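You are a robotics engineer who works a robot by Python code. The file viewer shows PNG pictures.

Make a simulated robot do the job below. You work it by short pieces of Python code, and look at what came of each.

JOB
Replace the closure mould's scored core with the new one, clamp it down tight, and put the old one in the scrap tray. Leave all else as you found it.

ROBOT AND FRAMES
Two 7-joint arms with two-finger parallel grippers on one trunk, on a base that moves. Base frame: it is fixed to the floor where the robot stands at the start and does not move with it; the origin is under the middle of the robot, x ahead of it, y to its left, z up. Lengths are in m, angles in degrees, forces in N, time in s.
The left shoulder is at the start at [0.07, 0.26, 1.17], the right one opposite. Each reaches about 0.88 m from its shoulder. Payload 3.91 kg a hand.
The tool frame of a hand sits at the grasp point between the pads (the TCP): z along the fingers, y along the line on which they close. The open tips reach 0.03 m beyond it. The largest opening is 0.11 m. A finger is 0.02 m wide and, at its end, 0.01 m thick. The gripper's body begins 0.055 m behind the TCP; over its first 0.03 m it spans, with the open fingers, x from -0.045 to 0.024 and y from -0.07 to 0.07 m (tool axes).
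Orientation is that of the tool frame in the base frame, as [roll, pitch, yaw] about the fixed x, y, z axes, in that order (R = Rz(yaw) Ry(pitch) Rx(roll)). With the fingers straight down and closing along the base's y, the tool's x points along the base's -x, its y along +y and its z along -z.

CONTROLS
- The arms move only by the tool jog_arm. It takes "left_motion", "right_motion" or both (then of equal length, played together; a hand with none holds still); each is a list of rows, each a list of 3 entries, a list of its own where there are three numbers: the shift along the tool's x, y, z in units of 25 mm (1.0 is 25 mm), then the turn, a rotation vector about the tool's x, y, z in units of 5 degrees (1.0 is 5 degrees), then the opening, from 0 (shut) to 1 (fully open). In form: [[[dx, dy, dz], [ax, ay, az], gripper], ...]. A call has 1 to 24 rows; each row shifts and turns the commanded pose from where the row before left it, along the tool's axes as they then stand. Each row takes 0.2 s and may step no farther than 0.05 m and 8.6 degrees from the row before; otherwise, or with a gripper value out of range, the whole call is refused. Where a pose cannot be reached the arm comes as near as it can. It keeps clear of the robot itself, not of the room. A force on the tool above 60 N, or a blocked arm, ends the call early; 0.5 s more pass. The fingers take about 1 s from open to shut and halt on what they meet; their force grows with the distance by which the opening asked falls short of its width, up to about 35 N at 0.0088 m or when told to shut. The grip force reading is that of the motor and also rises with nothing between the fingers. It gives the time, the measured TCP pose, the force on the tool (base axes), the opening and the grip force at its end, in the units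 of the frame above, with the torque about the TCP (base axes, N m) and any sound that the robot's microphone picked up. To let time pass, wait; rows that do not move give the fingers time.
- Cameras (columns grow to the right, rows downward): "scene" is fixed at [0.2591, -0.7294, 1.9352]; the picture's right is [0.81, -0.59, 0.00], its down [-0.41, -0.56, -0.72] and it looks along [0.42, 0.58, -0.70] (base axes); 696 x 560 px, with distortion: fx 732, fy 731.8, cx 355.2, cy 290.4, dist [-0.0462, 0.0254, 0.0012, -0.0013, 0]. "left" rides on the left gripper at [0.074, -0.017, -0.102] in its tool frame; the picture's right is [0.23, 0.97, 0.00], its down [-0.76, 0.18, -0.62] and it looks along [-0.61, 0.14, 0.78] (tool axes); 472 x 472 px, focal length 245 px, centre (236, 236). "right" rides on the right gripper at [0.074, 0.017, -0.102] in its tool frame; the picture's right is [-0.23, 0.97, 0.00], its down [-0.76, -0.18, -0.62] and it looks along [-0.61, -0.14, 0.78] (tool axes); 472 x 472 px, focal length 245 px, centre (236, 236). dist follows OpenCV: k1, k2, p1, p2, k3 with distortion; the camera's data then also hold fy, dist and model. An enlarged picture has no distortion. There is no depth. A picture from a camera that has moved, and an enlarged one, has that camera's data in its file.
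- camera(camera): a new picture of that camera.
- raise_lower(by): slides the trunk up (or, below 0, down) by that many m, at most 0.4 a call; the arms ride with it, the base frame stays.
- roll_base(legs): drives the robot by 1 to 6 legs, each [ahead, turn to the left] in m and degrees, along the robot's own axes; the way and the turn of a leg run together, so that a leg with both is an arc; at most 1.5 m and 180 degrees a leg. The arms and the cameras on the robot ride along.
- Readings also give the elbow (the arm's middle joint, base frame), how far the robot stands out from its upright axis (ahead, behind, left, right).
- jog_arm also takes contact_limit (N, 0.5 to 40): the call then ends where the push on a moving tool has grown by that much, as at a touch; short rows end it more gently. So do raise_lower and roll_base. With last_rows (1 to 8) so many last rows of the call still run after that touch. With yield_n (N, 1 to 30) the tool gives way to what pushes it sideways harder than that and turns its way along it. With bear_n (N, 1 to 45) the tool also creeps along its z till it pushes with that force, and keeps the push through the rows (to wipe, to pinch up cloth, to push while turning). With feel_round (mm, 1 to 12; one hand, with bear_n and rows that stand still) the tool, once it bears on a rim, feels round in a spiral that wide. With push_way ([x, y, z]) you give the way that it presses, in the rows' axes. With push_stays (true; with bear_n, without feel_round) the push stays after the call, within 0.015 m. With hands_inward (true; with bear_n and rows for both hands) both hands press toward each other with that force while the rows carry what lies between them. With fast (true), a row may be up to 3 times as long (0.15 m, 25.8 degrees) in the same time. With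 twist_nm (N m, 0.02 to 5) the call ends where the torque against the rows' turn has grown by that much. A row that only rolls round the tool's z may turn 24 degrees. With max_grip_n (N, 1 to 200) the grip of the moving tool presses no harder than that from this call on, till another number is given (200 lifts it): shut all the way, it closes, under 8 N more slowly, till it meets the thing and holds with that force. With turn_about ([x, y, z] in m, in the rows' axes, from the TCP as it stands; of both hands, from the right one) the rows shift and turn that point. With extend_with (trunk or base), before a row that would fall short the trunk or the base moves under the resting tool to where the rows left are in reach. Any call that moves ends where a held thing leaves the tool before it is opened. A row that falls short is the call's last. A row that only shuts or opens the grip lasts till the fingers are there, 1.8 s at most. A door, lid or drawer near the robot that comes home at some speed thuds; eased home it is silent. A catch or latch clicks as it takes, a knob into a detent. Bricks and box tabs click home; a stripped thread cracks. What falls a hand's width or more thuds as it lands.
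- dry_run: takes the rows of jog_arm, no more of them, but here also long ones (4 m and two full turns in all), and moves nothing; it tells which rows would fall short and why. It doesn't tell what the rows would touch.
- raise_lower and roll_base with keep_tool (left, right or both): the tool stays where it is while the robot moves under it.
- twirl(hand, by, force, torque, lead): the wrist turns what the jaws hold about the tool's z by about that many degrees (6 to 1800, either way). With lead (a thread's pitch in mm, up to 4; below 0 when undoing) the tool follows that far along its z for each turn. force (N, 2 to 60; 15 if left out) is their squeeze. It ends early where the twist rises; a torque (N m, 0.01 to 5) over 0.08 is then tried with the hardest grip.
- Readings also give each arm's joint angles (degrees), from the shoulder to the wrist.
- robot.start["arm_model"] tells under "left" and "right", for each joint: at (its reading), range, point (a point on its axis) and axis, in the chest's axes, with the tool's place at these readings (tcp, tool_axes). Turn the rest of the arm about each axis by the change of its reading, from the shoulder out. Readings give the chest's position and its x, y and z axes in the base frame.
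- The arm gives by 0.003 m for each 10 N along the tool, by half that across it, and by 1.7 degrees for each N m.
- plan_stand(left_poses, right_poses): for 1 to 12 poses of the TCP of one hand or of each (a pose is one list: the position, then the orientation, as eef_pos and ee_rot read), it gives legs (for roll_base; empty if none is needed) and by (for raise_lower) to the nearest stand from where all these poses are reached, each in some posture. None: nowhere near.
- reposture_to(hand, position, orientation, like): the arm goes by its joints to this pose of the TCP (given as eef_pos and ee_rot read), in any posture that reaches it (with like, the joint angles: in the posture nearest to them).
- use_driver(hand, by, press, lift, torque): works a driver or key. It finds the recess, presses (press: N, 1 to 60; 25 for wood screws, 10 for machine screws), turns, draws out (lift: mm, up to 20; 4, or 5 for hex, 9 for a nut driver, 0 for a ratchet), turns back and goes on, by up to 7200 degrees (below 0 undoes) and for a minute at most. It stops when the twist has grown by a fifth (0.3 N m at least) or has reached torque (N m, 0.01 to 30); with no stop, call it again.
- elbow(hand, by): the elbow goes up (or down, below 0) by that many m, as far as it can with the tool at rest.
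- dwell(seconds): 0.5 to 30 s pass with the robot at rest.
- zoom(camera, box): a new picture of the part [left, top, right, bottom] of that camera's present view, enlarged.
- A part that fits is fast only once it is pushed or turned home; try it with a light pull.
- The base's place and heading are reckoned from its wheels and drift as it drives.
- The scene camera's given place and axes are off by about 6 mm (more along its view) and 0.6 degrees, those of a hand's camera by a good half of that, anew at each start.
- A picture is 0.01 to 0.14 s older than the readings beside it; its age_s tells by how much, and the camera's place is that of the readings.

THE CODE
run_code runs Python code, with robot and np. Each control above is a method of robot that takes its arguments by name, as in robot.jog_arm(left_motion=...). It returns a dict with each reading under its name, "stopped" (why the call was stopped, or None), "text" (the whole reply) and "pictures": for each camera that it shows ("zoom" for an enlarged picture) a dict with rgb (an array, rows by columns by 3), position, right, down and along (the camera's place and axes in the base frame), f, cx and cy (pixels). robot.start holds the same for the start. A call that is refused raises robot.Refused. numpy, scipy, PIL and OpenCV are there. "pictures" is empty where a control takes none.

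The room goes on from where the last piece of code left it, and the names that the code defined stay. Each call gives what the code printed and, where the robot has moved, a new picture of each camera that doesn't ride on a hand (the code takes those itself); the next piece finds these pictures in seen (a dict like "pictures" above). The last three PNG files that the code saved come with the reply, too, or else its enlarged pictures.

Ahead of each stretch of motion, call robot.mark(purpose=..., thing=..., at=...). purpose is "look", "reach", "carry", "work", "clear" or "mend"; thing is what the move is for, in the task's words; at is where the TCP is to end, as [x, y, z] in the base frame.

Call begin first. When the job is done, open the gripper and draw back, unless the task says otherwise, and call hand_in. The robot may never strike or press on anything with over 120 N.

Request:
begin()

```text
The code runs in /workdir/runs/start0.
time_s: 0.0
left_eef_pos: [0.5529, 0.2749, 1.0597]
left_ee_rot: [180.0, -0.1, -180.0]
left_ft_force: [-0.2, -0.2, -0.6]
left_moment: [-0.01, -0.02, 0.07]
left_grip_width: 0.11
left_finger_force: 0.0
left_joint angles: [120.1, 31.1, -111.9, 92.4, -83.6, 25.3, 147.7]
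left_elbow: [0.3702, 0.4296, 1.3319]
right_eef_pos: [0.3762, -0.0952, 1.1004]
right_ee_rot: [180.0, 0.1, -180.0]
right_ft_force: [0.0, 0.0, -0.3]
right_moment: [-0.02, 0.01, 0.01]
right_grip_width: 0.1099
right_finger_force: 0.0
right_joint angles: [120.5, 16.7, -83.9, 125.8, -83.6, 32.1, -157.4]
right_elbow: [0.3866, -0.3385, 1.3605]
trunk travel left (down, up): [-0.68, 0.26]
robot x, y, heading: [-0.002, 0.0004, 0.0]
stands out: [0.606, 0.284, 0.51, 0.407]
chest position: [-0.0006, -0.0005, 1.1697]
chest axes: [[1.0, 0.0, -0.0002], [0.0, 1.0, -0.0001], [0.0002, 0.0001, 1.0]]
at 0 s; pictures: scene
```

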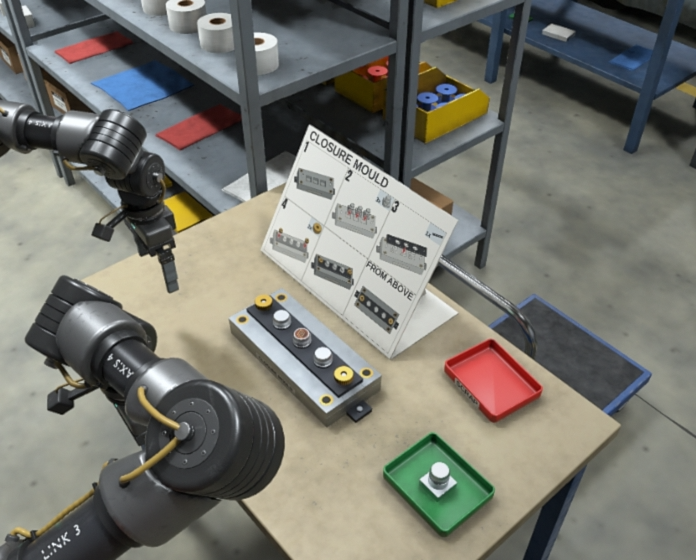

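```python
from PIL import Image
def save(p,name):
    Image.fromarray(np.asarray(p['rgb']).astype(np.uint8)).save(name)
z1=robot.zoom(camera="scene",box=[250,115,470,365]); save(z1['pictures']['zoom'],'card.png')
z2=robot.zoom(camera="scene",box=[220,270,390,440]); save(z2['pictures']['zoom'],'mould.png')
z3=robot.zoom(camera="scene",box=[370,325,570,545]); save(z3['pictures']['zoom'],'trays.png')
print(z1['text']); print({k:v for k,v in z2['pictures']['zoom'].items() if k!='rgb'}, z2['pictures']['zoom']['rgb'].shape)
print(robot.start.keys()); print(robot.start['arm_model'])
```

```text
2.24 times; it has an f, cx and cy of its own
{'position': array([ 0.2591, -0.7294,  1.9352]), 'right': array([ 0.8084, -0.5887,  0.    ]), 'down': array([-0.4098, -0.5628, -0.7179]), 'along': array([ 0.4226,  0.5803, -0.6962]), 'f': 2412.9, 'cx': 513.7, 'cy': 67.5, 'age_s': 0.029} (562, 696, 3)
dict_keys(['stopped', 'text', 'time_s', 'left_eef_pos', 'left_ee_rot', 'left_ft_force', 'left_moment', 'left_grip_width', 'left_finger_force', 'left_joint angles', 'left_elbow', 'right_eef_pos', 'right_ee_rot', 'right_ft_force', 'right_moment', 'right_grip_width', 'right_finger_force', 'right_joint angles', 'right_elbow', 'trunk travel left (down, up)', 'robot x, y, heading', 'stands out', 'chest position', 'chest axes', 'pictures', 'arm_model'])
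{'left': {'at': [120.09, 31.09, -111.94, 92.37, -83.65, 25.26, 147.72], 'range': [[-66.0, 170.0], [-23.0, 147.0], [-147.0, 147.0], [2.0, 144.0], [-84.0, 84.0], [-115.0, 115.0], [-172.0, 172.0]], 'point': [[0.0698, 0.1877, 0.0001], [0.0698, 0.2601, 0.0001], [0.1539, 0.3187, 0.0489], [0.3688, 0.4308, 0.1601], [0.5249, 0.2567, 0.1499], [0.5528, 0.2743, 0.0797], [0.5527, 0.2743, 0.0247]], 'axis': [[0.0, -1.0, -0.0001], [-0.5016, -0.0001, 0.8651], [-0.7408, -0.5164, -0.4296], [0.2983, 0.32, -0.8992], [-0.7651, -0.4831, -0.4258], [-0.5341, 0.8454, 0.0007], [0.0012, 0.0, 1.0]], 'slides': [False, False, False, False, False, False, False], 'tcp': [0.5526, 0.2743, -0.1103], 'tool_axes': [[-1.0, -0.0001, 0.0012], [-0.0001, 1.0, 0.0], [-0.0012, 0.0, -1.0]]}, 'right': {'at': [120.48, 16.67, -83.92, 125.83, -83.65, 32.14, -157.42], 'range': [[-66.0, 170.0], [-23.0, 147.0], [-147.0, 147.0], [2.0, 144.0], [-84.0, 84.0], [-115.0, 115.0], [-172.0, 172.0]], 'point': [[0.0698, -0.1879, 0.0001], [0.0698, -0.2602, 0.0001], [0.1635, -0.2928, 0.0553], [0.3881, -0.3392, 0.1913], [0.3363, -0.1109, 0.1862], [0.3744, -0.0951, 0.1206], [0.3744, -0.095, 0.0656]], 'axis': [[0.0, -1.0, -0.0001], [0.5075, 0.0001, -0.8617], [0.8255, -0.2868, 0.4861], [-0.5308, -0.1015, 0.8414], [0.7817, 0.3251, 0.5323], [-0.3843, 0.9232, 0.0004], [0.0001, 0.0005, -1.0]], 'slides': [False, False, False, False, False, False, False], 'tcp': [0.3744, -0.095, -0.0694], 'tool_axes': [[-1.0, -0.0003, -0.0001], [-0.0003, 1.0, 0.0005], [0.0001, 0.0005, -1.0]]}}
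at 0 s; pictures: card.png, mould.png, trays.png
```

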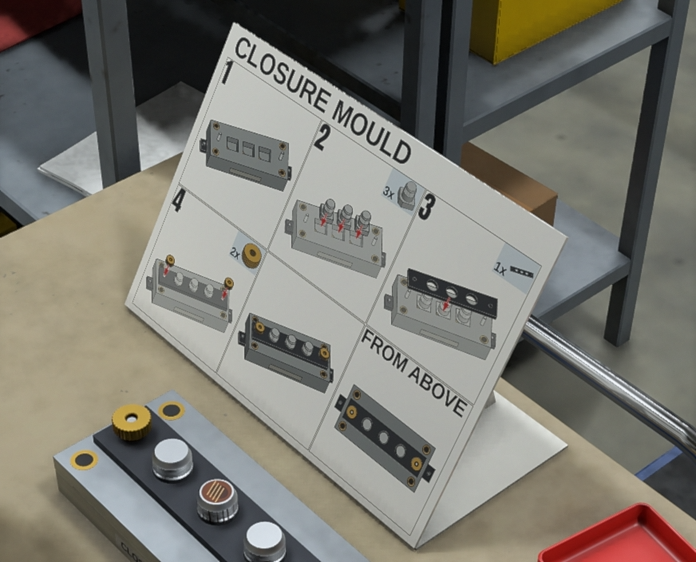

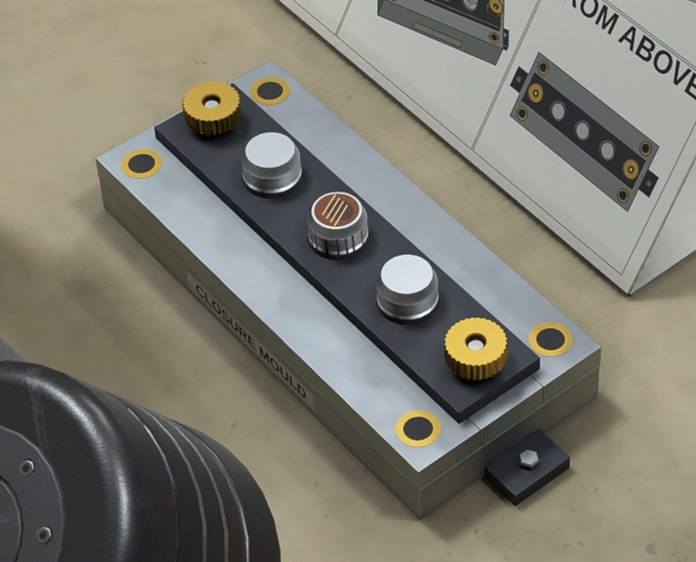

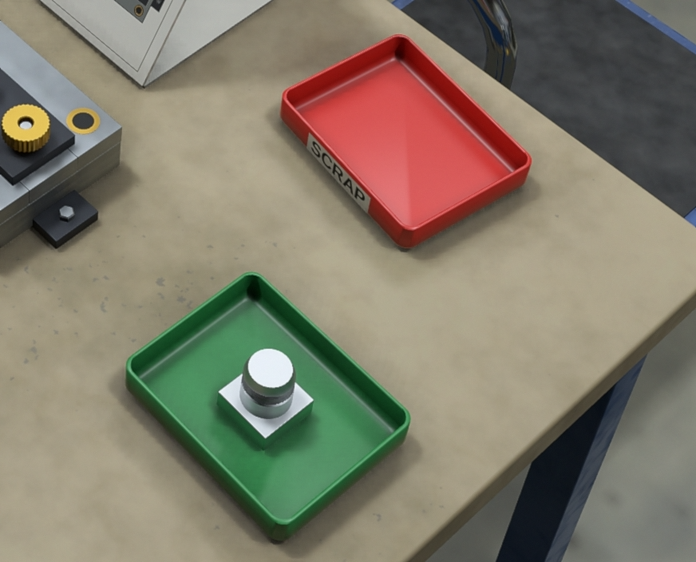

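```python
z1=robot.zoom(camera="scene",box=[275,150,395,250]); save(z1['pictures']['zoom'],'card1.png')
z2=robot.zoom(camera="scene",box=[345,195,465,295]); save(z2['pictures']['zoom'],'card2.png')
z3=robot.zoom(camera="scene",box=[258,205,378,305]); save(z3['pictures']['zoom'],'card3.png')
```

```text
at 0 s; pictures: card1.png, card2.png, card3.png
```

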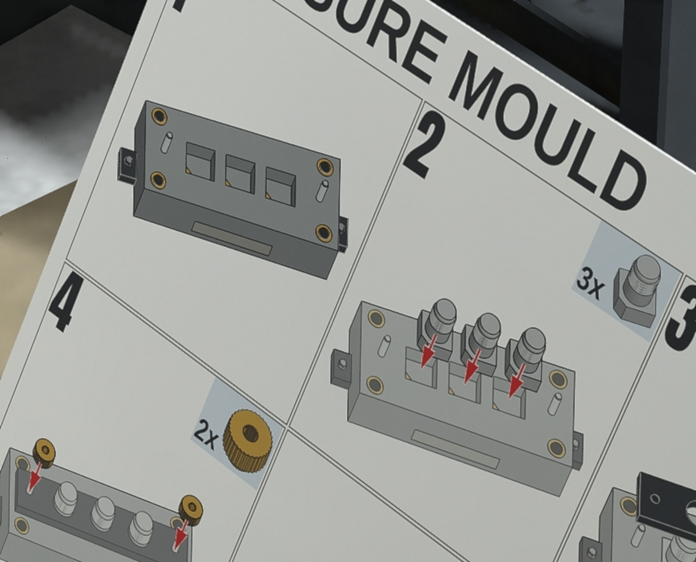

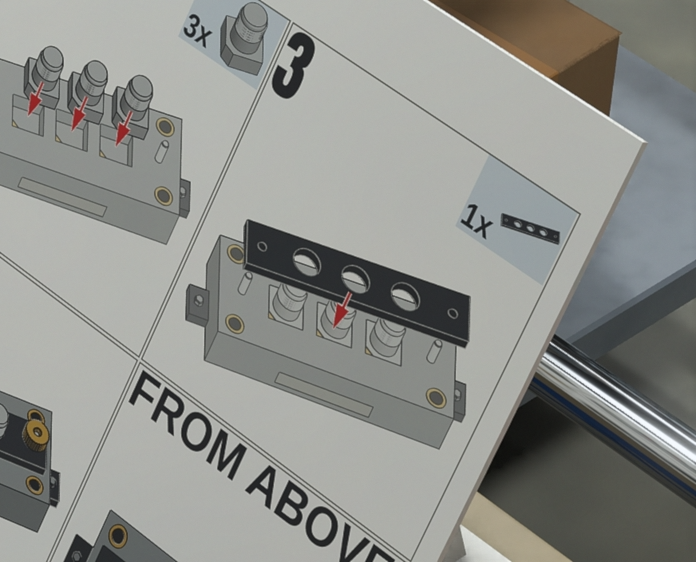

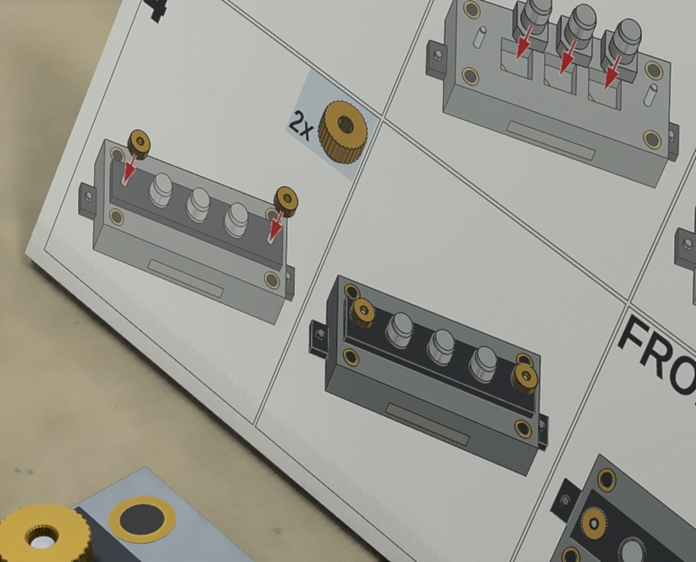

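```python
L0=robot.camera(camera="left")['pictures']['left']; save(L0,'L0.png')
R0=robot.camera(camera="right")['pictures']['right']; save(R0,'R0.png')
for p in (L0,R0): print({k:v for k,v in p.items() if k!='rgb'})
z3=robot.zoom(camera="scene",box=[405,450,475,510]); save(z3['pictures']['zoom'],'new.png')
print({k:v for k,v in robot.start['pictures']['scene'].items() if k!='rgb'})
```

```text
{'position': array([0.48  , 0.2575, 1.1609]), 'right': array([-0.2258,  0.9742,  0.    ]), 'down': array([0.7628, 0.1768, 0.6221]), 'along': array([ 0.606 ,  0.1406, -0.7829]), 'f': 244.7, 'cx': 236.0, 'cy': 236.0, 'age_s': 0.033}
{'position': array([ 0.3012, -0.0785,  1.2027]), 'right': array([2.277e-01, 9.737e-01, 4.000e-04]), 'down': array([ 0.7617, -0.1784,  0.6228]), 'along': array([ 0.6065, -0.1415, -0.7824]), 'f': 244.7, 'cx': 236.0, 'cy': 236.0, 'age_s': 0.032}
{'position': array([ 0.2591, -0.7294,  1.9352]), 'right': array([ 0.8084, -0.5887,  0.    ]), 'down': array([-0.4098, -0.5628, -0.7179]), 'along': array([ 0.4226,  0.5803, -0.6962]), 'f': 732.0, 'cx': 355.2, 'cy': 290.4, 'fy': 731.8, 'dist': array([-0.0462,  0.0254,  0.0012, -0.0013,  0.    ]), 'model': 'radial', 'age_s': 0.029}
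at 0 s; pictures: L0.png, R0.png, new.png
```

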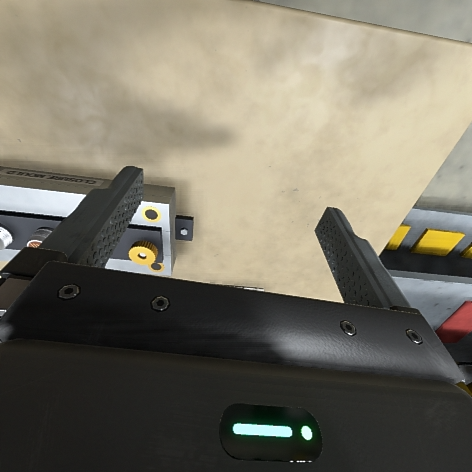

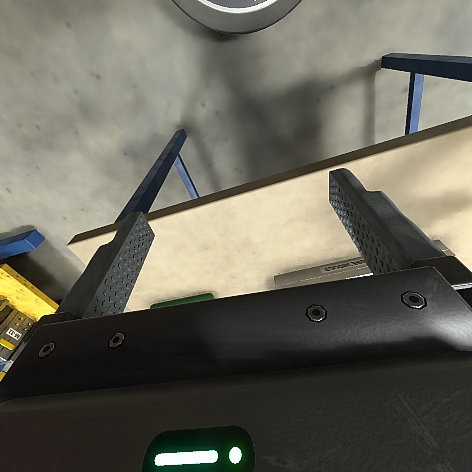

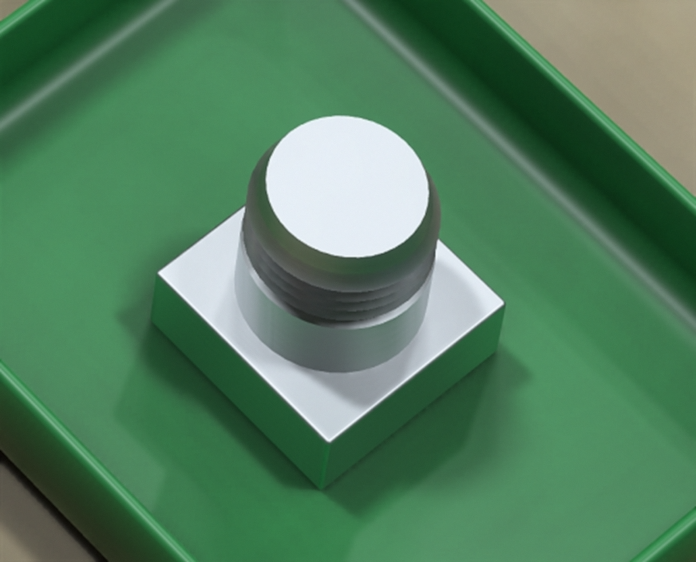

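```python
import cv2
from scipy.spatial.transform import Rotation as Rot
def ray(p,u,v):
    if 'dist' in p and p['dist'] is not None:
        K=np.array([[p['f'],0,p['cx']],[0,p.get('fy',p['f']),p['cy']],[0,0,1]])
        x,y=cv2.undistortPoints(np.array([[[u,v]]],float),K,np.array(p['dist']))[0,0]
    else:
        x,y=(u-p['cx'])/p['f'],(v-p['cy'])/p['f']
    d=x*np.array(p['right'])+y*np.array(p['down'])+np.array(p['along'])
    return np.array(p['position']),d/np.linalg.norm(d)
def onz(p,u,v,z):
    o,d=ray(p,u,v); return o+d*(z-o[2])/d[2]
def tri(*obs):
    A=np.zeros((3,3));b=np.zeros(3);rs=[]
    for p,u,v in obs:
        o,d=ray(p,u,v);M=np.eye(3)-np.outer(d,d);A+=M;b+=M@o;rs.append((o,M))
    X=np.linalg.solve(A,b)
    return X,[float(np.linalg.norm(M@(X-o))) for o,M in rs]
def proj(p,X):
    X=np.array(X)-np.array(p['position'])
    c=np.array([X@p['right'],X@p['down'],X@p['along']])
    return np.array([p['f']*c[0]/c[2]+p['cx'],p['f']*c[1]/c[2]+p['cy']])
def Z(cam,box,name=None):
    p=robot.zoom(camera=cam,box=[int(round(b)) for b in box])['pictures']['zoom']
    if name: save(p,name)
    return p
np.set_printoptions(precision=4,suppress=True)
zl=Z("left",[110,180,210,280],'zl.png')
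zs1=Z("scene",[222,278,338,372],'zs1.png')
zs2=Z("scene",[282,334,398,428],'zs2.png')
```

```text
at 0 s; pictures: zl.png, zs1.png, zs2.png
```

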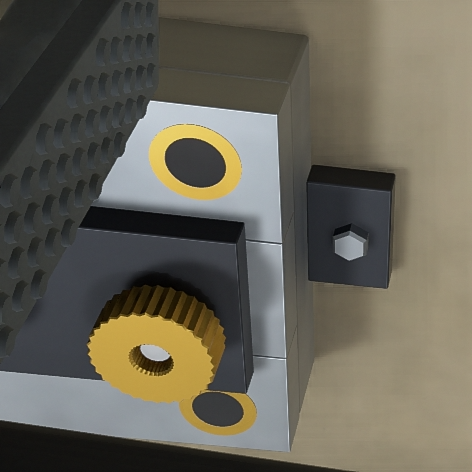

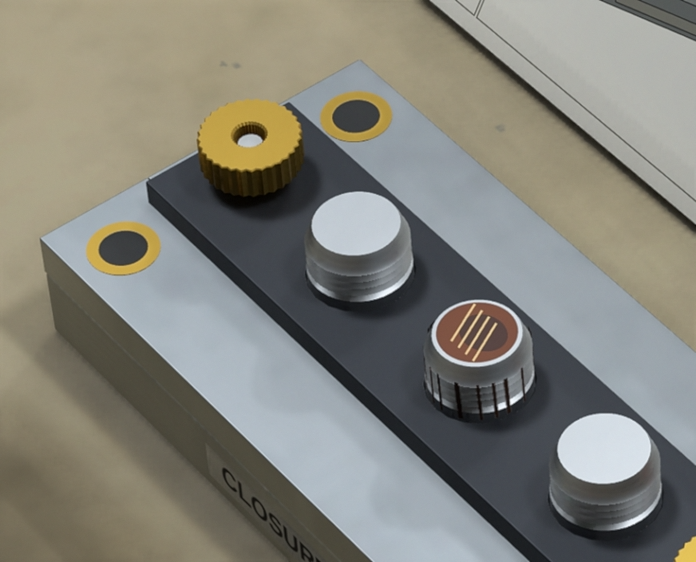

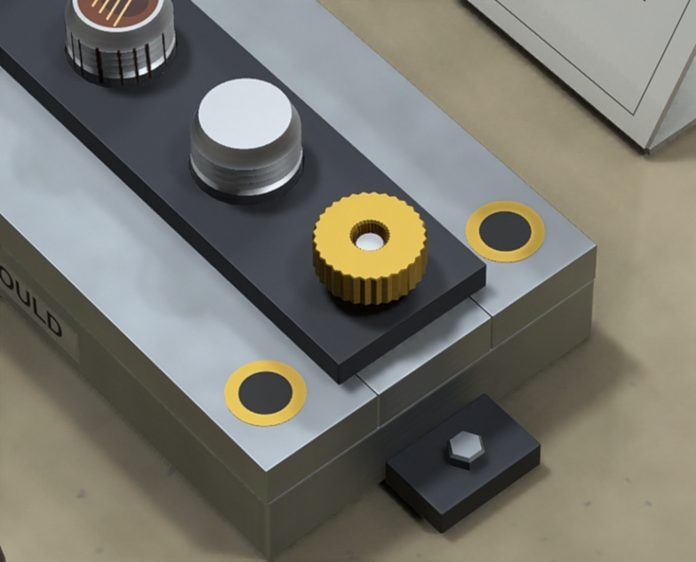

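```python
pairs={'bushFL':((195,161.5),(123.5,248)),'bushBL':((217.5,409),(356.5,116)),'nutL':((151,360),(249.5,132.5)),
'cornFL':((277,114),(41,239)),'cornBL':((290,451),(360,60)),'barFL':((237,242),(148,180)),'barBL':((246,393),(289,103)),'botFL':((308,37),(57,333))}
T={}
for k,(a,b) in pairs.items():
    X,e=tri((zl,*a),(zs1,*b)); T[k]=X; print(k,X,np.round(e,4))
zt=np.mean([T[k][2] for k in ['bushFL','bushBL','cornFL','cornBL']]); print(zt)
for k,(p,u,v,z) in {'cFL':(zs1,41,239,zt),'cBL':(zs1,360,60,zt),'cFR':(zs2,266,471,zt),'cBR':(zs2,597,245,zt),
 'bFL':(zs1,123.5,248,zt),'bBL':(zs1,356.5,116,zt),'bFR':(zs2,265.5,392.5,zt),'bBR':(zs2,505,231,zt),
 'nutL':(zs1,249.5,132.5,T['nutL'][2]),'nutR':(zs2,370,234.5,T['nutL'][2]),'nutRa':(zs2,313,238,T['nutL'][2]),'nutRb':(zs2,427,232,T['nutL'][2]),
 'barFR':(zs2,338,364,zt+.008),'barBR':(zs2,486,266,zt+.008),'barFRb':(zs2,338,384,zt),'barFL':(zs1,148,180,zt+.008),'barBL':(zs1,289,103,zt+.008),
 'c1':(zs1,356,223,zt+.03),'c2':(zs1,477,333,zt+.03),'c3':(zs1,604,448,zt+.03)}.items():
    print(k,onz(p,u,v,z))
```

```text
bushFL [0.6621 0.1929 0.9075] [0.0035 0.0035]
bushBL [0.755  0.2009 0.9072] [0.003 0.003]
nutL [0.7094 0.1894 0.9351] [0.0029 0.0029]
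cornFL [0.6429 0.2128 0.907 ] [0.0037 0.0037]
cornBL [0.7704 0.2239 0.9064] [0.0028 0.0028]
barFL [0.6795 0.2065 0.9168] [0.0029 0.0029]
barBL [0.7357 0.2109 0.9166] [0.0031 0.0031]
botFL [0.6434 0.2122 0.8627] [0.0046 0.0046]
0.9069989013254101
cFL [0.639  0.2102 0.907 ]
cBL [0.7674 0.2205 0.907 ]
cFR [ 0.6647 -0.088   0.907 ]
cBR [ 0.7929 -0.0778  0.907 ]
bFL [0.6587 0.1909 0.907 ]
bBL [0.7521 0.1982 0.907 ]
bFR [ 0.6806 -0.0646  0.907 ]
bBR [ 0.7737 -0.0571  0.907 ]
nutL [0.7066 0.1868 0.9351]
nutR [ 0.7267 -0.0531  0.9351]
nutRa [ 0.7123 -0.0443  0.9351]
nutRb [ 0.7408 -0.0622  0.9351]
barFR [ 0.7003 -0.0737  0.915 ]
barBR [ 0.7571 -0.0698  0.915 ]
barFRb [ 0.6995 -0.0746  0.907 ]
barFL [0.6774 0.2058 0.915 ]
barBL [0.7334 0.2094 0.915 ]
c1 [0.7121 0.1302 0.937 ]
c2 [0.7173 0.068  0.937 ]
c3 [0.7226 0.0061 0.937 ]
at 0 s; pictures: none, as the robot has not moved
```

```python
S=robot.start['pictures']['scene']
zT=0.862
for k,(p,u,v,z) in {'edgeR0a':(R0,69,245,zT),'edgeR0b':(R0,471,126,zT),'edgeL':(L0,260,1,zT),'edgeL2':(L0,471,44,zT),'tblBR':(S,620,424,zT),'tblF':(S,240,500,zT),
 'cardL':(S,261,251,zT),'cardR':(S,390,358,zT),'cardBack':(S,458,313,zT),
 'red1':(S,444,363,zT+.022),'red2':(S,491,339,zT+.022),'red3':(S,543,387,zT+.022),'red4':(S,493,415,zT+.022),
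 'g1':(S,383,466,zT+.022),'g2':(S,433,432,zT+.022),'g3':(S,495,490,zT+.022),'g4':(S,444,531,zT+.022),'new':(S,440,469,zT+.055)}.items():
    print(k,onz(p,u,v,z))
for z in (1.0,1.05,1.08,1.1): print(z,onz(S,308,124,z),onz(S,457,219,z))
def pose(p,yaw): return list(p)+[180,0,180+yaw]
Lp=[pose([0.71,0.189,0.945],0),pose([0.72,0.07,0.935],-85),pose([0.72,0.07,1.0],-85)]
Rp=[pose([0.73,-0.05,0.945],0),pose([0.72,0.07,0.95],5),pose([0.72,0.07,1.02],5),pose([0.9,-0.2,0.93],0),pose([0.72,-0.28,0.92],-45)]
print(robot.plan_stand(left_poses=Lp,right_poses=Rp)['text'])
```

```text
edgeR0a [ 0.516  -0.4429  0.862 ]
edgeR0b [0.4561 0.2018 0.862 ]
edgeL [0.4478 0.2719 0.862 ]
edgeL2 [0.4308 0.478  0.862 ]
tblBR [ 1.0913 -0.3896  0.862 ]
tblF [ 0.4699 -0.1211  0.862 ]
cardL [0.815 0.391 0.862]
cardR [ 0.8547 -0.0253  0.862 ]
cardBack [ 1.0414 -0.0121  0.862 ]
red1 [ 0.9167 -0.1091  0.884 ]
red2 [ 1.0301 -0.117   0.884 ]
red3 [ 1.0252 -0.2591  0.884 ]
red4 [ 0.9079 -0.2505  0.884 ]
g1 [ 0.6885 -0.2181  0.884 ]
g2 [ 0.7993 -0.2154  0.884 ]
g3 [ 0.8073 -0.3608  0.884 ]
g4 [ 0.6938 -0.3661  0.884 ]
new [ 0.7453 -0.2925  0.917 ]
1.0 [1.0738 0.5822 1.    ] [1.1186 0.0972 1.    ]
1.05 [1.0303 0.512  1.05  ] [1.0727 0.053  1.05  ]
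1.08 [1.0042 0.47   1.08  ] [1.0451 0.0265 1.08  ]
1.1 [0.9867 0.4419 1.1   ] [1.0267 0.0088 1.1   ]
legs: [[0.225, 0.0], [0.0, 15.0]]
by: 0.0
at 0 s; pictures: scene
```

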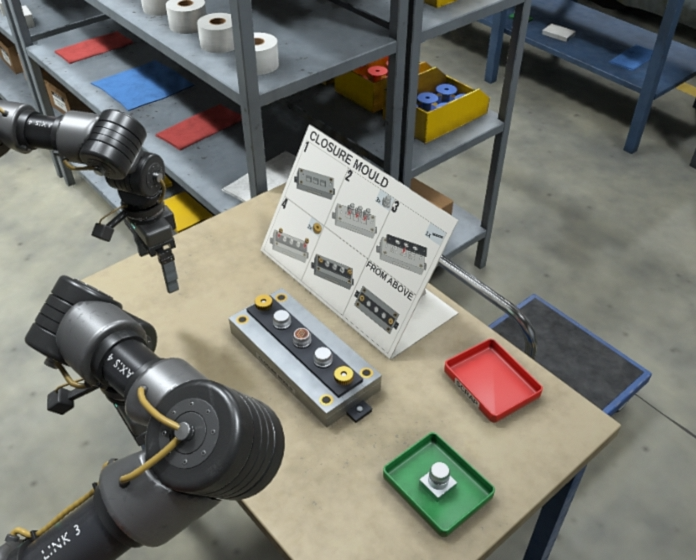

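```python
from scipy.optimize import least_squares
AM=robot.start['arm_model']
def fk(hand,q):
    m=AM[hand];R=np.eye(3);t=np.zeros(3);pts=[]
    for a,p,q0,qi in zip(m['axis'],m['point'],m['at'],q):
        a=np.array(a);p=np.array(p);pts.append(R@p+t)
        Ri=Rot.from_rotvec(a/np.linalg.norm(a)*np.radians(qi-q0)).as_matrix()
        t=t+R@(p-Ri@p);R=R@Ri
    return R@np.array(m['tcp'])+t,R@np.array(m['tool_axes']).T,pts
def Ryaw(yaw): return Rot.from_euler('xyz',[180,0,180+yaw],degrees=True).as_matrix()
def ik(hand,p,R,q0,chest):
    lo,hi=np.array(AM[hand]['range']).T.copy(); lo[6]=-400;hi[6]=400
    def f(q):
        P,Rm,_=fk(hand,q)
        return np.r_[(P+chest-p)*1000,Rot.from_matrix(Rm@R.T).as_rotvec()*300,(q-q0)[:6]*0.003]
    s=least_squares(f,np.clip(q0,lo+.1,hi-.1),bounds=(lo,hi))
    return s.x,np.linalg.norm(s.fun[:6])
for dx in (0.2,0.23):
  ch=np.array([dx,0,1.17]);print('dx',dx)
  for h,p,y in [('left',[0.71,0.189,0.945],-40),('left',[0.72,0.07,0.935],-85),('left',[0.70,0.33,1.02],-85),('left',[0.58,0.22,0.895],-40),
    ('right',[0.73,-0.05,0.945],-40),('right',[0.72,0.07,0.95],5),('right',[0.72,0.07,1.02],5),('right',[0.96,-0.185,0.93],-85),('right',[0.96,-0.185,1.0],-85),('right',[0.745,-0.29,0.92],-85),('right',[0.6,-0.1,0.895],-40)]:
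    q,e=ik(h,np.array(p),Ryaw(y),np.array(AM[h]['at']),ch);print(h,p,y,np.round(q),round(e,2),fk(h,q)[2][3]+ch)
Lp=[pose([0.71,0.189,0.945],-40),pose([0.72,0.07,0.935],-85),pose([0.72,0.07,1.0],-85)]
Rp=[pose([0.73,-0.05,0.945],-40),pose([0.72,0.07,0.95],-40),pose([0.96,-0.185,0.93],-85),pose([0.745,-0.29,0.92],-130)]
print(robot.plan_stand(left_poses=Lp,right_poses=Rp)['text'])
for z in (0.05,0.2,0.3): print(onz(R0,232,36,z))
```

```text
dx 0.2
left [0.71, 0.189, 0.945] -40 [ 108.   25. -111.  106.  -73.   12.  130.] 0.0 [0.6098 0.3964 1.2699]
left [0.72, 0.07, 0.935] -85 [ 106.    8. -109.   94.  -72.   14.   91.] 0.0 [0.6372 0.2851 1.2623]
left [0.7, 0.33, 1.02] -85 [ 119.   43. -113.  108.  -82.   19.   66.] 0.0 [0.5318 0.4998 1.3044]
left [0.58, 0.22, 0.895] -40 [ 103.   33. -112.  136.  -72.   -2.  151.] 0.0 [0.5969 0.441  1.2367]
right [0.73, -0.05, 0.945] -40 [ 104.    6. -105.   88.  -77.   14. -147.] 0.0 [ 0.6403 -0.2666  1.2524]
right [0.72, 0.07, 0.95] 5 [ 106.  -13. -108.   71.  -74.   21. -190.] 0.0 [ 0.6206 -0.1455  1.259 ]
right [0.72, 0.07, 1.02] 5 [ 113.  -13. -106.   70.  -78.   29. -192.] 0.0 [ 0.6048 -0.1442  1.306 ]
right [0.96, -0.185, 0.93] -85 [  98.   -5. -147.   26.  -58.   52. -140.] 37.72 [ 0.6453 -0.21    1.1945]
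right [0.96, -0.185, 1.0] -85 [ 105.   -5. -147.   29.  -62.   55. -141.] 42.09 [ 0.6398 -0.2122  1.24  ]
right [0.745, -0.29, 0.92] -85 [ 101.   37. -106.   96.  -79.    8. -126.] 0.0 [ 0.5871 -0.4614  1.2245]
right [0.6, -0.1, 0.895] -40 [  96.   15. -101.  124.  -79.    0. -122.] 0.0 [ 0.6419 -0.3262  1.2063]
dx 0.23
left [0.71, 0.189, 0.945] -40 [ 109.   27. -110.  114.  -73.   11.  135.] 0.0 [0.6353 0.4057 1.2721]
left [0.72, 0.07, 0.935] -85 [ 106.    9. -108.  102.  -72.   12.   97.] 0.0 [0.666  0.2926 1.265 ]
left [0.7, 0.33, 1.02] -85 [ 121.   46. -112.  115.  -82.   19.   71.] 0.0 [0.5478 0.5141 1.3046]
left [0.58, 0.22, 0.895] -40 [ 103.   32. -112.  143.  -72.   -5.  158.] 0.0 [0.6298 0.4363 1.235 ]
right [0.73, -0.05, 0.945] -40 [ 104.    7. -102.   96.  -78.   12. -141.] 0.0 [ 0.6701 -0.276   1.2523]
right [0.72, 0.07, 0.95] 5 [ 106.  -11. -105.   80.  -75.   18. -183.] 0.0 [ 0.6533 -0.1559  1.261 ]
right [0.72, 0.07, 1.02] 5 [ 113.  -11. -102.   79.  -78.   26. -185.] 0.0 [ 0.6379 -0.1571  1.3086]
right [0.96, -0.185, 0.93] -85 [  98.   -5. -147.   27.  -61.   53. -141.] 15.71 [ 0.6747 -0.2078  1.1989]
right [0.96, -0.185, 1.0] -85 [ 106.   -5. -147.   31.  -65.   56. -143.] 20.6 [ 0.6684 -0.2103  1.2461]
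right [0.745, -0.29, 0.92] -85 [ 101.   39. -105.  104.  -80.    6. -121.] 0.0 [ 0.6067 -0.4775  1.2221]
right [0.6, -0.1, 0.895] -40 [  96.   13. -100.  130.  -80.   -1. -114.] 0.0 [ 0.6735 -0.3184  1.2028]
legs: [[0.0, -14.0], [0.3092, 0.0], [0.0, 29.0]]
by: 0.0
[ 0.2835 -0.0889  0.05  ]
[ 0.2858 -0.0875  0.2   ]
[ 0.2874 -0.0866  0.3   ]
at 0 s; pictures: scene
```

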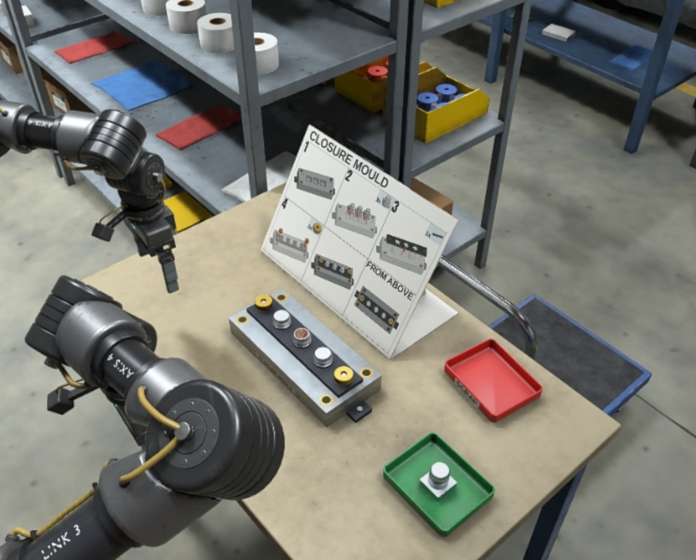

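```python
from scipy.spatial.transform import Slerp
last=dict(robot.start)
def upd(r):
    for k,v in r.items():
        if k not in('pictures','text'): last[k]=v
    return r
def cur(h): return np.array(last[h+'_eef_pos'],float),Rot.from_euler('xyz',last[h+'_ee_rot'],degrees=True).as_matrix()
def yawof(R): return np.degrees(np.arctan2(-R[1,0],-R[0,0]))
def to_rows(p0,R0_,poses):
    rows=[];p,R=p0,R0_
    for P,Rn,g in poses:
        rows.append([(R.T@(P-p)/0.025).tolist(),(np.degrees(Rot.from_matrix(R.T@Rn).as_rotvec())/5).tolist(),float(np.clip(g,0,1))]);p,R=P,Rn
    return rows
def curve(pts,rad=0.03):
    pts=[np.array(p,float) for p in pts];out=[pts[0]]
    for i in range(1,len(pts)-1):
        a,b,c=pts[i-1:i+2];la,lc=np.linalg.norm(a-b),np.linalg.norm(c-b)
        r=rad[i-1] if hasattr(rad,'__len__') else rad
        s=b+(a-b)/la*min(r,la*(0.5 if i>1 else 1));e=b+(c-b)/lc*min(r,lc*(0.5 if i<len(pts)-2 else 1))
        for t in np.linspace(0,1,15): out.append((1-t)**2*s+2*t*(1-t)*b+t*t*e)
    out.append(pts[-1]);out=np.array(out)
    s=np.r_[0,np.cumsum(np.linalg.norm(np.diff(out,axis=0),axis=1)+1e-9)]
    return out,s
def path(h,pts,R1=None,w=None,w0=None,step=0.035,n=None,rad=0.03,turn=(0,1),gspan=(0,1),start=None):
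    p0,Ra=start if start is not None else cur(h)
    if R1 is None: R1=Ra
    c,s=curve([p0]+list(pts),rad);L=s[-1]
    rv=Rot.from_matrix(Ra.T@R1).as_rotvec()
    if w0 is None: w0=w
    def mk(n):
        t=(np.arange(n)+.5)/n;v=np.minimum(1,np.minimum(t,1-t)/0.25);f=np.cumsum(v)/v.sum();ps=[]
        for u in f:
            P=np.array([np.interp(u*L,s,c[:,k]) for k in range(3)])
            a=np.clip((u-turn[0])/(turn[1]-turn[0]),0,1);g=np.clip((u-gspan[0])/(gspan[1]-gspan[0]),0,1)
            ps.append((P,Ra@Rot.from_rotvec(rv*a).as_matrix(),(w0+(w-w0)*g)/0.11))
        return to_rows(p0,Ra,ps)
    if n: return mk(n)
    for n in range(2,60):
        r=mk(n)
        if max(np.linalg.norm(x[0]) for x in r)*.025<=step and max(np.linalg.norm(x[1]) for x in r)*5<=8.3: return r
    return r
def show(r,hs):
    print('t',r.get('time_s'),'stopped:',r['stopped'])
    for h in hs:
        print(h,'pos',r[h+'_eef_pos'],'rot',r[h+'_ee_rot'],'F',r[h+'_ft_force'],'M',r[h+'_moment'],'w',r[h+'_grip_width'],'gf',r[h+'_finger_force'],'q',r[h+'_joint angles'])
    for l in r['text'].split('\n'):
        if not l.startswith(('left_','right_','time_s','trunk travel','stands out','chest axes','robot x')): print('  |',l)
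def jog(h,rows,**k):
    r=upd(robot.jog_arm(**{h+'_motion':rows},**k));show(r,[h]);return r
sh=np.array([0.26,0,0])
p,R=cur('right')
ps=[(np.array(P)-sh,Ryaw(y),1) for P,y in [([0.73,-0.05,1.02],-85),([0.73,-0.05,0.95],-85),([0.68,-0.15,0.90],-85),([0.72,0.07,1.02],-85),([0.72,0.07,0.95],-85),([0.72,0.07,1.02],-85),([0.96,-0.185,0.98],-130),([0.96,-0.185,0.927],-130),([0.745,-0.29,1.0],-178),([0.745,-0.29,0.927],-178),([0.72,0.07,1.02],-85)]]
print(robot.dry_run(right_motion=to_rows(p,R,ps))['text'])
p,R=cur('left')
ps=[(np.array(P)-sh,Ryaw(y),1) for P,y in [([0.71,0.19,1.02],-85),([0.71,0.19,0.95],-85),([0.69,0.30,0.90],-85),([0.72,0.07,1.0],-85),([0.72,0.07,0.938],-85),([0.72,0.07,1.0],-85),([0.68,0.35,1.0],-85)]]
print(robot.dry_run(left_motion=to_rows(p,R,ps))['text'])
Z("scene",[0,400,200,560],'a.png');
```

```text
every row is in reach
every row is in reach
at 0 s; pictures: scene, a.png
```

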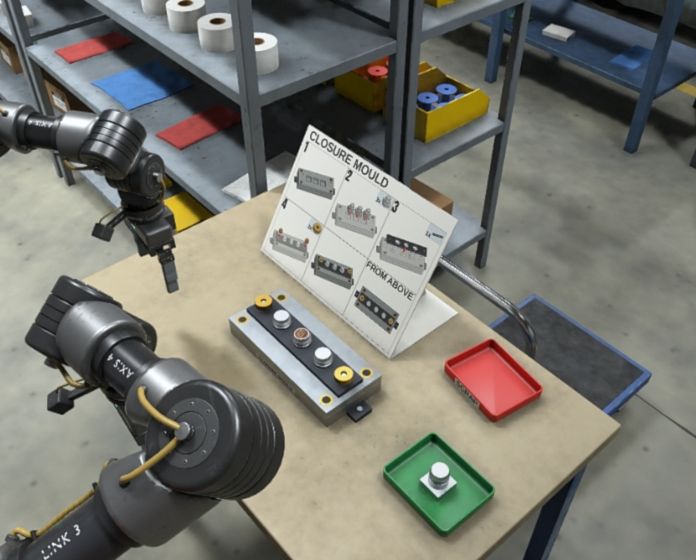

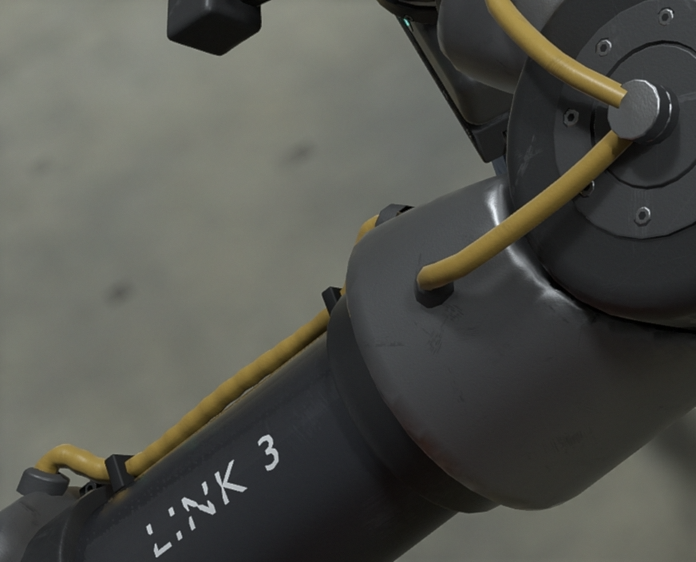

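```python
zs_new=Z("scene",[382,432,498,526]);zs_red=Z("scene",[436,332,552,426]);zs_all=Z("scene",[220,270,390,440])
zl_b=Z("left",[0,160,100,260]); zr_a=Z("right",[265,220,365,320])
robot.mark(purpose="reach",thing="closure mould's thumb nuts",at=[0.63,-0.095,1.10])
r=upd(robot.roll_base(legs=[[0.255,0]]));print(r['text'])
L1=robot.camera(camera="left")['pictures']['left']; save(L1,'L1.png')
R1=robot.camera(camera="right")['pictures']['right']; save(R1,'R1.png')
```

```text
time_s: 2.3
left_eef_pos: [0.8136, 0.2744, 1.0578]
left_ee_rot: [180.0, -0.2, 179.9]
left_ft_force: [0.8, 0.1, 0.2]
left_moment: [0.04, 0.04, -0.02]
left_grip_width: 0.11
left_finger_force: 0.0
left_joint angles: [120.1, 31.1, -111.9, 92.4, -83.6, 25.3, 147.7]
left_elbow: [0.6245, 0.4325, 1.3307]
right_eef_pos: [0.6343, -0.0955, 1.0989]
right_ee_rot: [180.0, 0.0, -180.0]
right_ft_force: [0.8, 0.1, -0.5]
right_moment: [0.03, -0.01, -0.01]
right_grip_width: 0.1099
right_finger_force: 0.0
right_joint angles: [120.5, 16.7, -83.9, 125.8, -83.6, 32.1, -157.4]
right_elbow: [0.6462, -0.3418, 1.359]
trunk travel left (down, up): [-0.68, 0.26]
robot x, y, heading: [0.2596, -0.0023, -0.1]
stands out: [0.608, 0.284, 0.51, 0.407]
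chest position: [0.2609, 0.0008, 1.1701]
chest axes: [[1.0, -0.001, -0.0018], [0.001, 1.0, -0.0001], [0.0018, 0.0001, 1.0]]
at 2 s; pictures: scene, L1.png, R1.png
```

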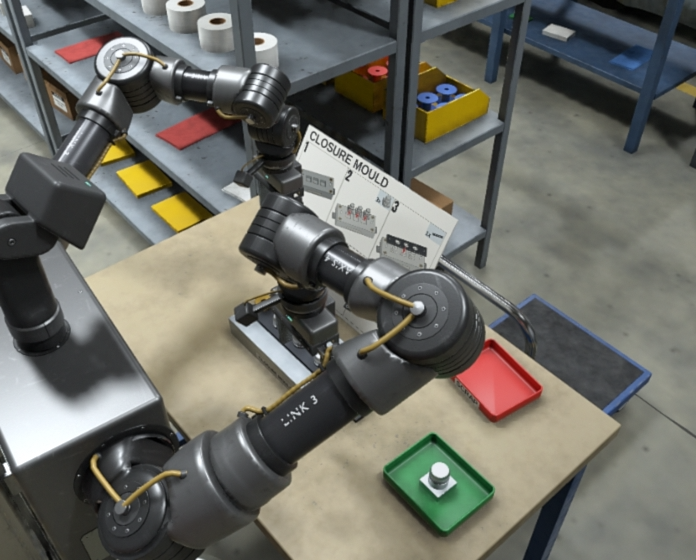

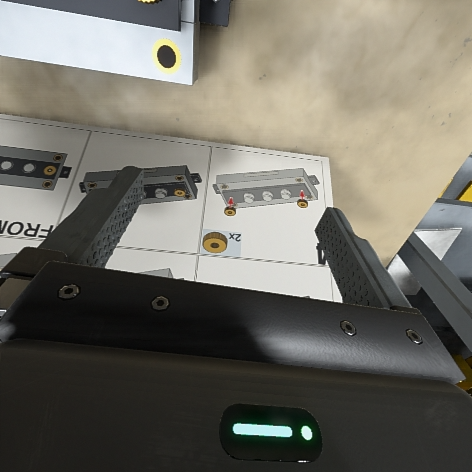

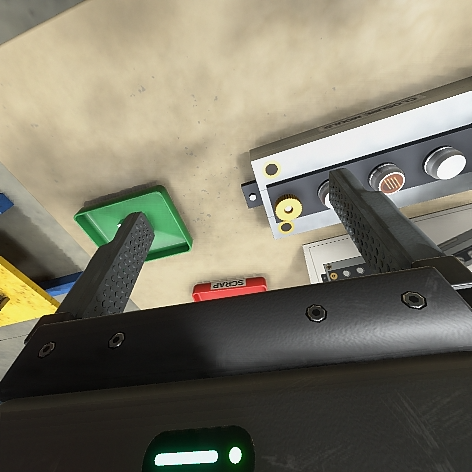

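```python
zr1=Z("right",[235,140,335,240],'zr1.png'); zr1b=Z("right",[365,115,471,221],'zr1b.png'); zl1=Z("left",[125,0,225,100],'zl1.png')
for p in (zr1,zl1): print({k:v for k,v in p.items() if k!='rgb'})
```

```text
{'position': array([ 0.5617, -0.078 ,  1.201 ]), 'right': array([0.2283, 0.9736, 0.0001]), 'down': array([ 0.7618, -0.1787,  0.6228]), 'along': array([ 0.6063, -0.1422, -0.7824]), 'f': 1154.8, 'cx': 4.7, 'cy': 453.1, 'age_s': 0.051}
{'position': array([0.7414, 0.2566, 1.1603]), 'right': array([-0.2286,  0.9735,  0.0003]), 'down': array([0.7633, 0.1791, 0.6208]), 'along': array([ 0.6043,  0.1422, -0.7839]), 'f': 1154.8, 'cx': 523.9, 'cy': 1113.9, 'age_s': 0.051}
at 2 s; pictures: zr1.png, zr1b.png, zl1.png
```

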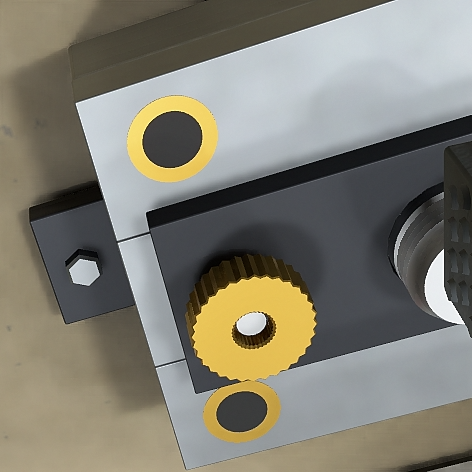

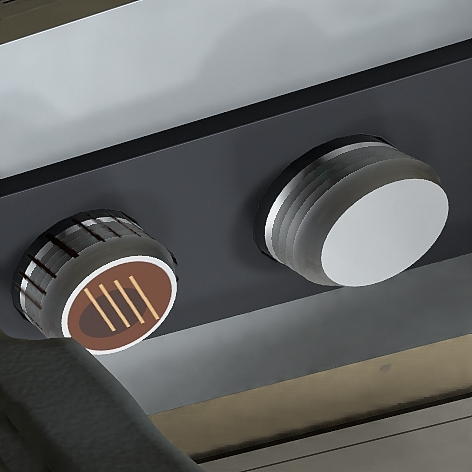

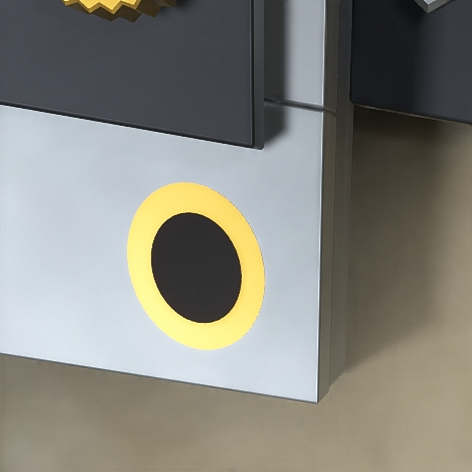

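```python
fL1=Z("left",[95,150,175,230]);fL2=Z("left",[295,190,375,270])
fR1=Z("right",[100,195,180,275]);fR2=Z("right",[305,150,385,230])
Image.fromarray(np.hstack([fL1['rgb'],fL2['rgb']])).save('fL.png');Image.fromarray(np.hstack([fR1['rgb'],fR2['rgb']])).save('fR.png')
for h,ps in (('left',(fL1,fL2)),('right',(fR1,fR2))):
    p,R=cur(h)
    print(h,R.T@(ps[0]['position']-p),R.T@ps[0]['right'],R.T@ps[0]['down'],R.T@ps[0]['along'])
    for s,pp in zip((-1,1),ps):
        print([proj(pp,p+R@np.array([x,s*0.055,0.03])) for x in (-0.01,0,0.01)])
```

```text
left [ 0.0725 -0.0179 -0.1022] [0.2303 0.9731 0.0005] [-0.7608  0.1804 -0.6235] [-0.6068  0.1433  0.7818]
[array([295.8309, 250.6167]), array([296.3363, 162.3516]), array([296.8868,  66.2114])]
[array([110.0954, 214.1037]), array([148.7718, 142.3189]), array([190.5407,  64.7945])]
right [ 0.0726  0.0175 -0.1021] [-0.2283  0.9736 -0.0001] [-0.7618 -0.1787 -0.6228] [-0.6063 -0.1422  0.7824]
[array([346.238, 185.552]), array([307.797 , 113.6415]), array([266.2816,  35.9799])]
[array([132.4543, 253.4986]), array([132.2824, 165.2364]), array([132.0951,  69.1033])]
at 2 s; pictures: fL.png, fR.png
```

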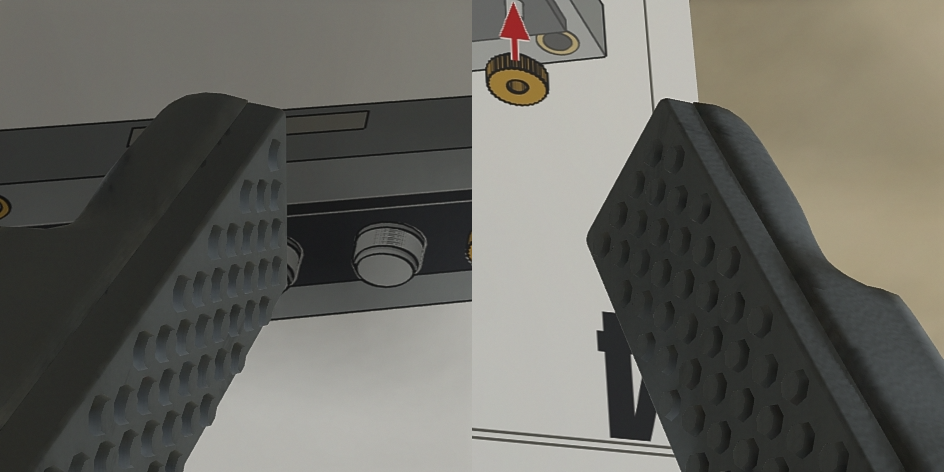

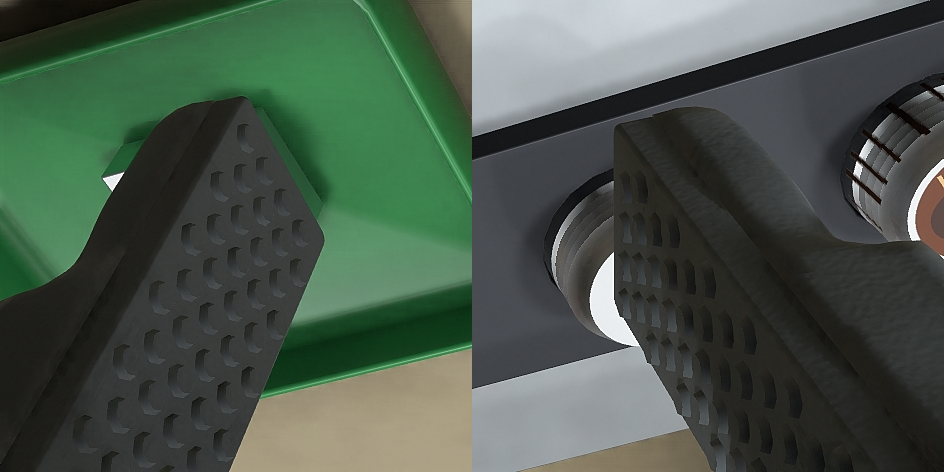

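```python
def nomM(h):
    s=-1 if h=='left' else 1;a=np.radians(13.18);rad=np.array([np.cos(a),s*np.sin(a),0])
    al=-0.6228*rad+np.array([0,0,0.7824]);al/=np.linalg.norm(al);rt=np.array([-s*np.sin(a),np.cos(a),0]);dn=np.cross(al,rt)
    return np.array([0.0737,s*0.0173,-0.102]),np.c_[rt,dn,al]
def camR(p):
    U,_,Vt=np.linalg.svd(np.c_[p['right'],p['down'],p['along']]);return U@Vt
def nrm(p,u,v): return np.array([(u-p['cx'])/p['f'],(v-p['cy'])/p['f']])
ST={};OBS=[];FOBS=[]
def add(st,cam,p,d,sig=1.2,loose=False):
    if st not in ST: ST[st]=(cam,np.array(p['position']),camR(p),loose)
    for k,(u,v) in d.items(): OBS.append((st,k,nrm(p,u,v),sig/p['f']))
def addf(h,p,w,s,x,u,v,sig=2.5): FOBS.append((h,w,s,x,nrm(p,u,v),sig/p['f']))
add('S','scene',zs1,dict(bFL=(123.5,248),bBL=(356.5,116),nutL=(249.5,132.5),cFL=(41,239),cBL=(360,60),barFL=(148,180),barBL=(289,103),coreL=(356,223),coreM=(477,333),coreR=(604,448)))
add('S','scene',zs2,dict(bFR=(265.5,392.5),bBR=(505,231),nutR=(370,234.5),cFR=(266,471),cBR=(597,245),barFR=(338,364),barBR=(486,266),coreR=(245,113.5)))
add('L0','left',zl,dict(bFL=(195,161.5),bBL=(217.5,409),nutL=(151,360),cFL=(277,114),cBL=(290,451),barFL=(237,242),barBL=(246,393)),loose=True)
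add('L1','left',zl1,dict(bBL=(196.5,268.5),cBL=(318,402),barBL=(254,147)))
add('R1','right',zr1,dict(bFR=(172.5,139),bBR=(241.5,411.5),nutR=(254.5,329),cFR=(76,102),cBR=(186,469),barFR=(150,231),barBR=(196,393)))
add('R1','right',zr1b,dict(coreM=(119.5,305),coreL=(384.5,232.5)))
addf('left',fL1,.11,-1,1,287,109);addf('left',fL1,.11,-1,-1,287,289,4);addf('left',fL2,.11,1,1,191,97);addf('left',fL2,.11,1,-1,113,240)
addf('right',fR1,.11,-1,1,247,95);addf('right',fR1,.11,-1,-1,326,240);addf('right',fR2,.11,1,1,142,124);addf('right',fR2,.11,1,-1,143,304,4)
PRI=dict(mx=(.718,.05),my=(.068,.05),mz=(.907,.05),myaw=(.086,.1),Wa=(.065,.002),Wb=(.15,.002),Ba=(.047,.003),Bb=(.128,.003),ba=(.028,.003),bb=(.14,.003),hb=(.009,.003),box=(0,.0007),boy=(0,.0007),boyaw=(0,.005),N=(.12,.003),hn=(.028,.01),P=(.062,.003),hc=(.033,.01),fw=(.01,.0007),fz=(.03,.0005))
EXTRA={}
def feat(k,D):
    if k in EXTRA: return EXTRA[k](D)
    sb={'L':1,'R':-1,'M':0}[k[-1]];sa=-1 if k[-2]=='F' else 1
    if k.startswith('nut'): return np.array([0,sb*D['N'],D['hn']])
    if k.startswith('core'): return np.array([0,sb*D['P'],D['hc']])
    if k.startswith('bar'): return np.array([sa*D['ba']+D['box']-D['boyaw']*sb*D['bb'],sb*D['bb']+D['boy'],D['hb']])
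    if k[0]=='b': return np.array([sa*D['Ba'],sb*D['Bb'],0.0003])
    if k[0]=='c': return np.array([sa*D['Wa'],sb*D['Wb'],0])
def Rz(a): return np.array([[np.cos(a),-np.sin(a),0],[np.sin(a),np.cos(a),0],[0,0,1]])
def MW(x,D_=None):
    D_=D_ or D
    return np.array([D_['mx'],D_['my'],D_['mz']])+Rz(D_['myaw'])@np.array(x,float)
def WM(X): return Rz(D['myaw']).T@(np.array(X)-np.array([D['mx'],D['my'],D['mz']]))
def comp(p,R,d): return p+R@d[:3],R@Rot.from_rotvec(d[3:]).as_matrix()
def BA(verbose=True):
    global D,MNT,STP
    ks=list(PRI);sts=list(ST);n=len(ks)
    def un(x):
        D={k:PRI[k][0]+PRI[k][1]*x[i] for i,k in enumerate(ks)}
        M={c:x[n+6*i:n+6*i+6]*np.array(s) for i,(c,s) in enumerate([('left',[.003]*3+[.006]*3),('right',[.003]*3+[.006]*3),('scene',[.006,.006,.01]+[.01]*3)])}
        P={}
        for i,s in enumerate(sts):
            c,p,R,lo=ST[s];sg=np.array([.002]*3+[.003]*3) if lo else np.array([.0007]*3+[.0015]*3)
            d=x[n+18+6*i:n+24+6*i]*sg;P[s]=comp(*comp(p,R,d),M[c])+(d,)
        return D,M,P
    def f(x):
        D,M,P=un(x);r=[]
        for s,k,m,sg in OBS:
            c=P[s][1].T@(MW(feat(k,D),D)-P[s][0]);r+=list((c[:2]/c[2]-m)/sg)
        for h,w,s,xx,m,sg in FOBS:
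            p,R=comp(*nomM(h),M[h]);c=R.T@(np.array([xx*D['fw'],s*w/2,D['fz']])-p);r+=list((c[:2]/c[2]-m)/sg)
        return np.r_[r,x]
    s=least_squares(f,np.zeros(n+18+6*len(sts)),loss='soft_l1',f_scale=2.5)
    D,MNT,STP=un(s.x)
    if verbose:
        print({k:round(float(v),4) for k,v in D.items()},'yawdeg',np.degrees(D['myaw']))
        for c in MNT: print(c,np.round(MNT[c][:3]*1e3,1),np.round(np.degrees(MNT[c][3:]),2))
        for c in STP: print(c,np.round(STP[c][2][:3]*1e3,1),np.round(np.degrees(STP[c][2][3:]),2))
        r=s.fun[:2*(len(OBS)+len(FOBS))].reshape(-1,2);print('rms',np.sqrt((r**2).mean()))
        for o,e in zip(OBS+FOBS,r):
            if np.abs(e).max()>1.8: print('  big',o[:2],np.round(e,1))
BA()
print(MW(feat('nutL',D)),MW(feat('nutR',D)),MW(feat('coreM',D)))
```

```text
{'mx': 0.7275, 'my': 0.0705, 'mz': 0.9017, 'myaw': 0.0888, 'Wa': 0.0646, 'Wb': 0.1499, 'Ba': 0.047, 'Bb': 0.1281, 'ba': 0.0285, 'bb': 0.14, 'hb': 0.0098, 'box': 0.0002, 'boy': -0.0, 'boyaw': -0.0001, 'N': 0.1202, 'hn': 0.0284, 'P': 0.0621, 'hc': 0.032, 'fw': 0.0097, 'fz': 0.0297} yawdeg 5.087463518647489
left [-0.9 -2.7  1.5] [-0.08  0.12  0.3 ]
right [ 0.6 -3.9  4.7] [0.48 0.11 0.21]
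scene [3.  2.3 7.9] [ 0.26  0.13 -0.43]
S [0. 0. 0.] [ 0.01  0.   -0.01]
L0 [0.9 1.8 0.2] [-0.07  0.09 -0.05]
L1 [ 0.1 -0.1 -0.1] [ 0.   -0.    0.01]
R1 [-0.2 -0.   0. ] [ 0.02 -0.01  0.03]
rms 0.45879441949163674
[0.7168 0.1902 0.9301] [ 0.7381 -0.0492  0.9301] [0.7275 0.0705 0.9337]
at 2 s; pictures: none, as the robot has not moved
```

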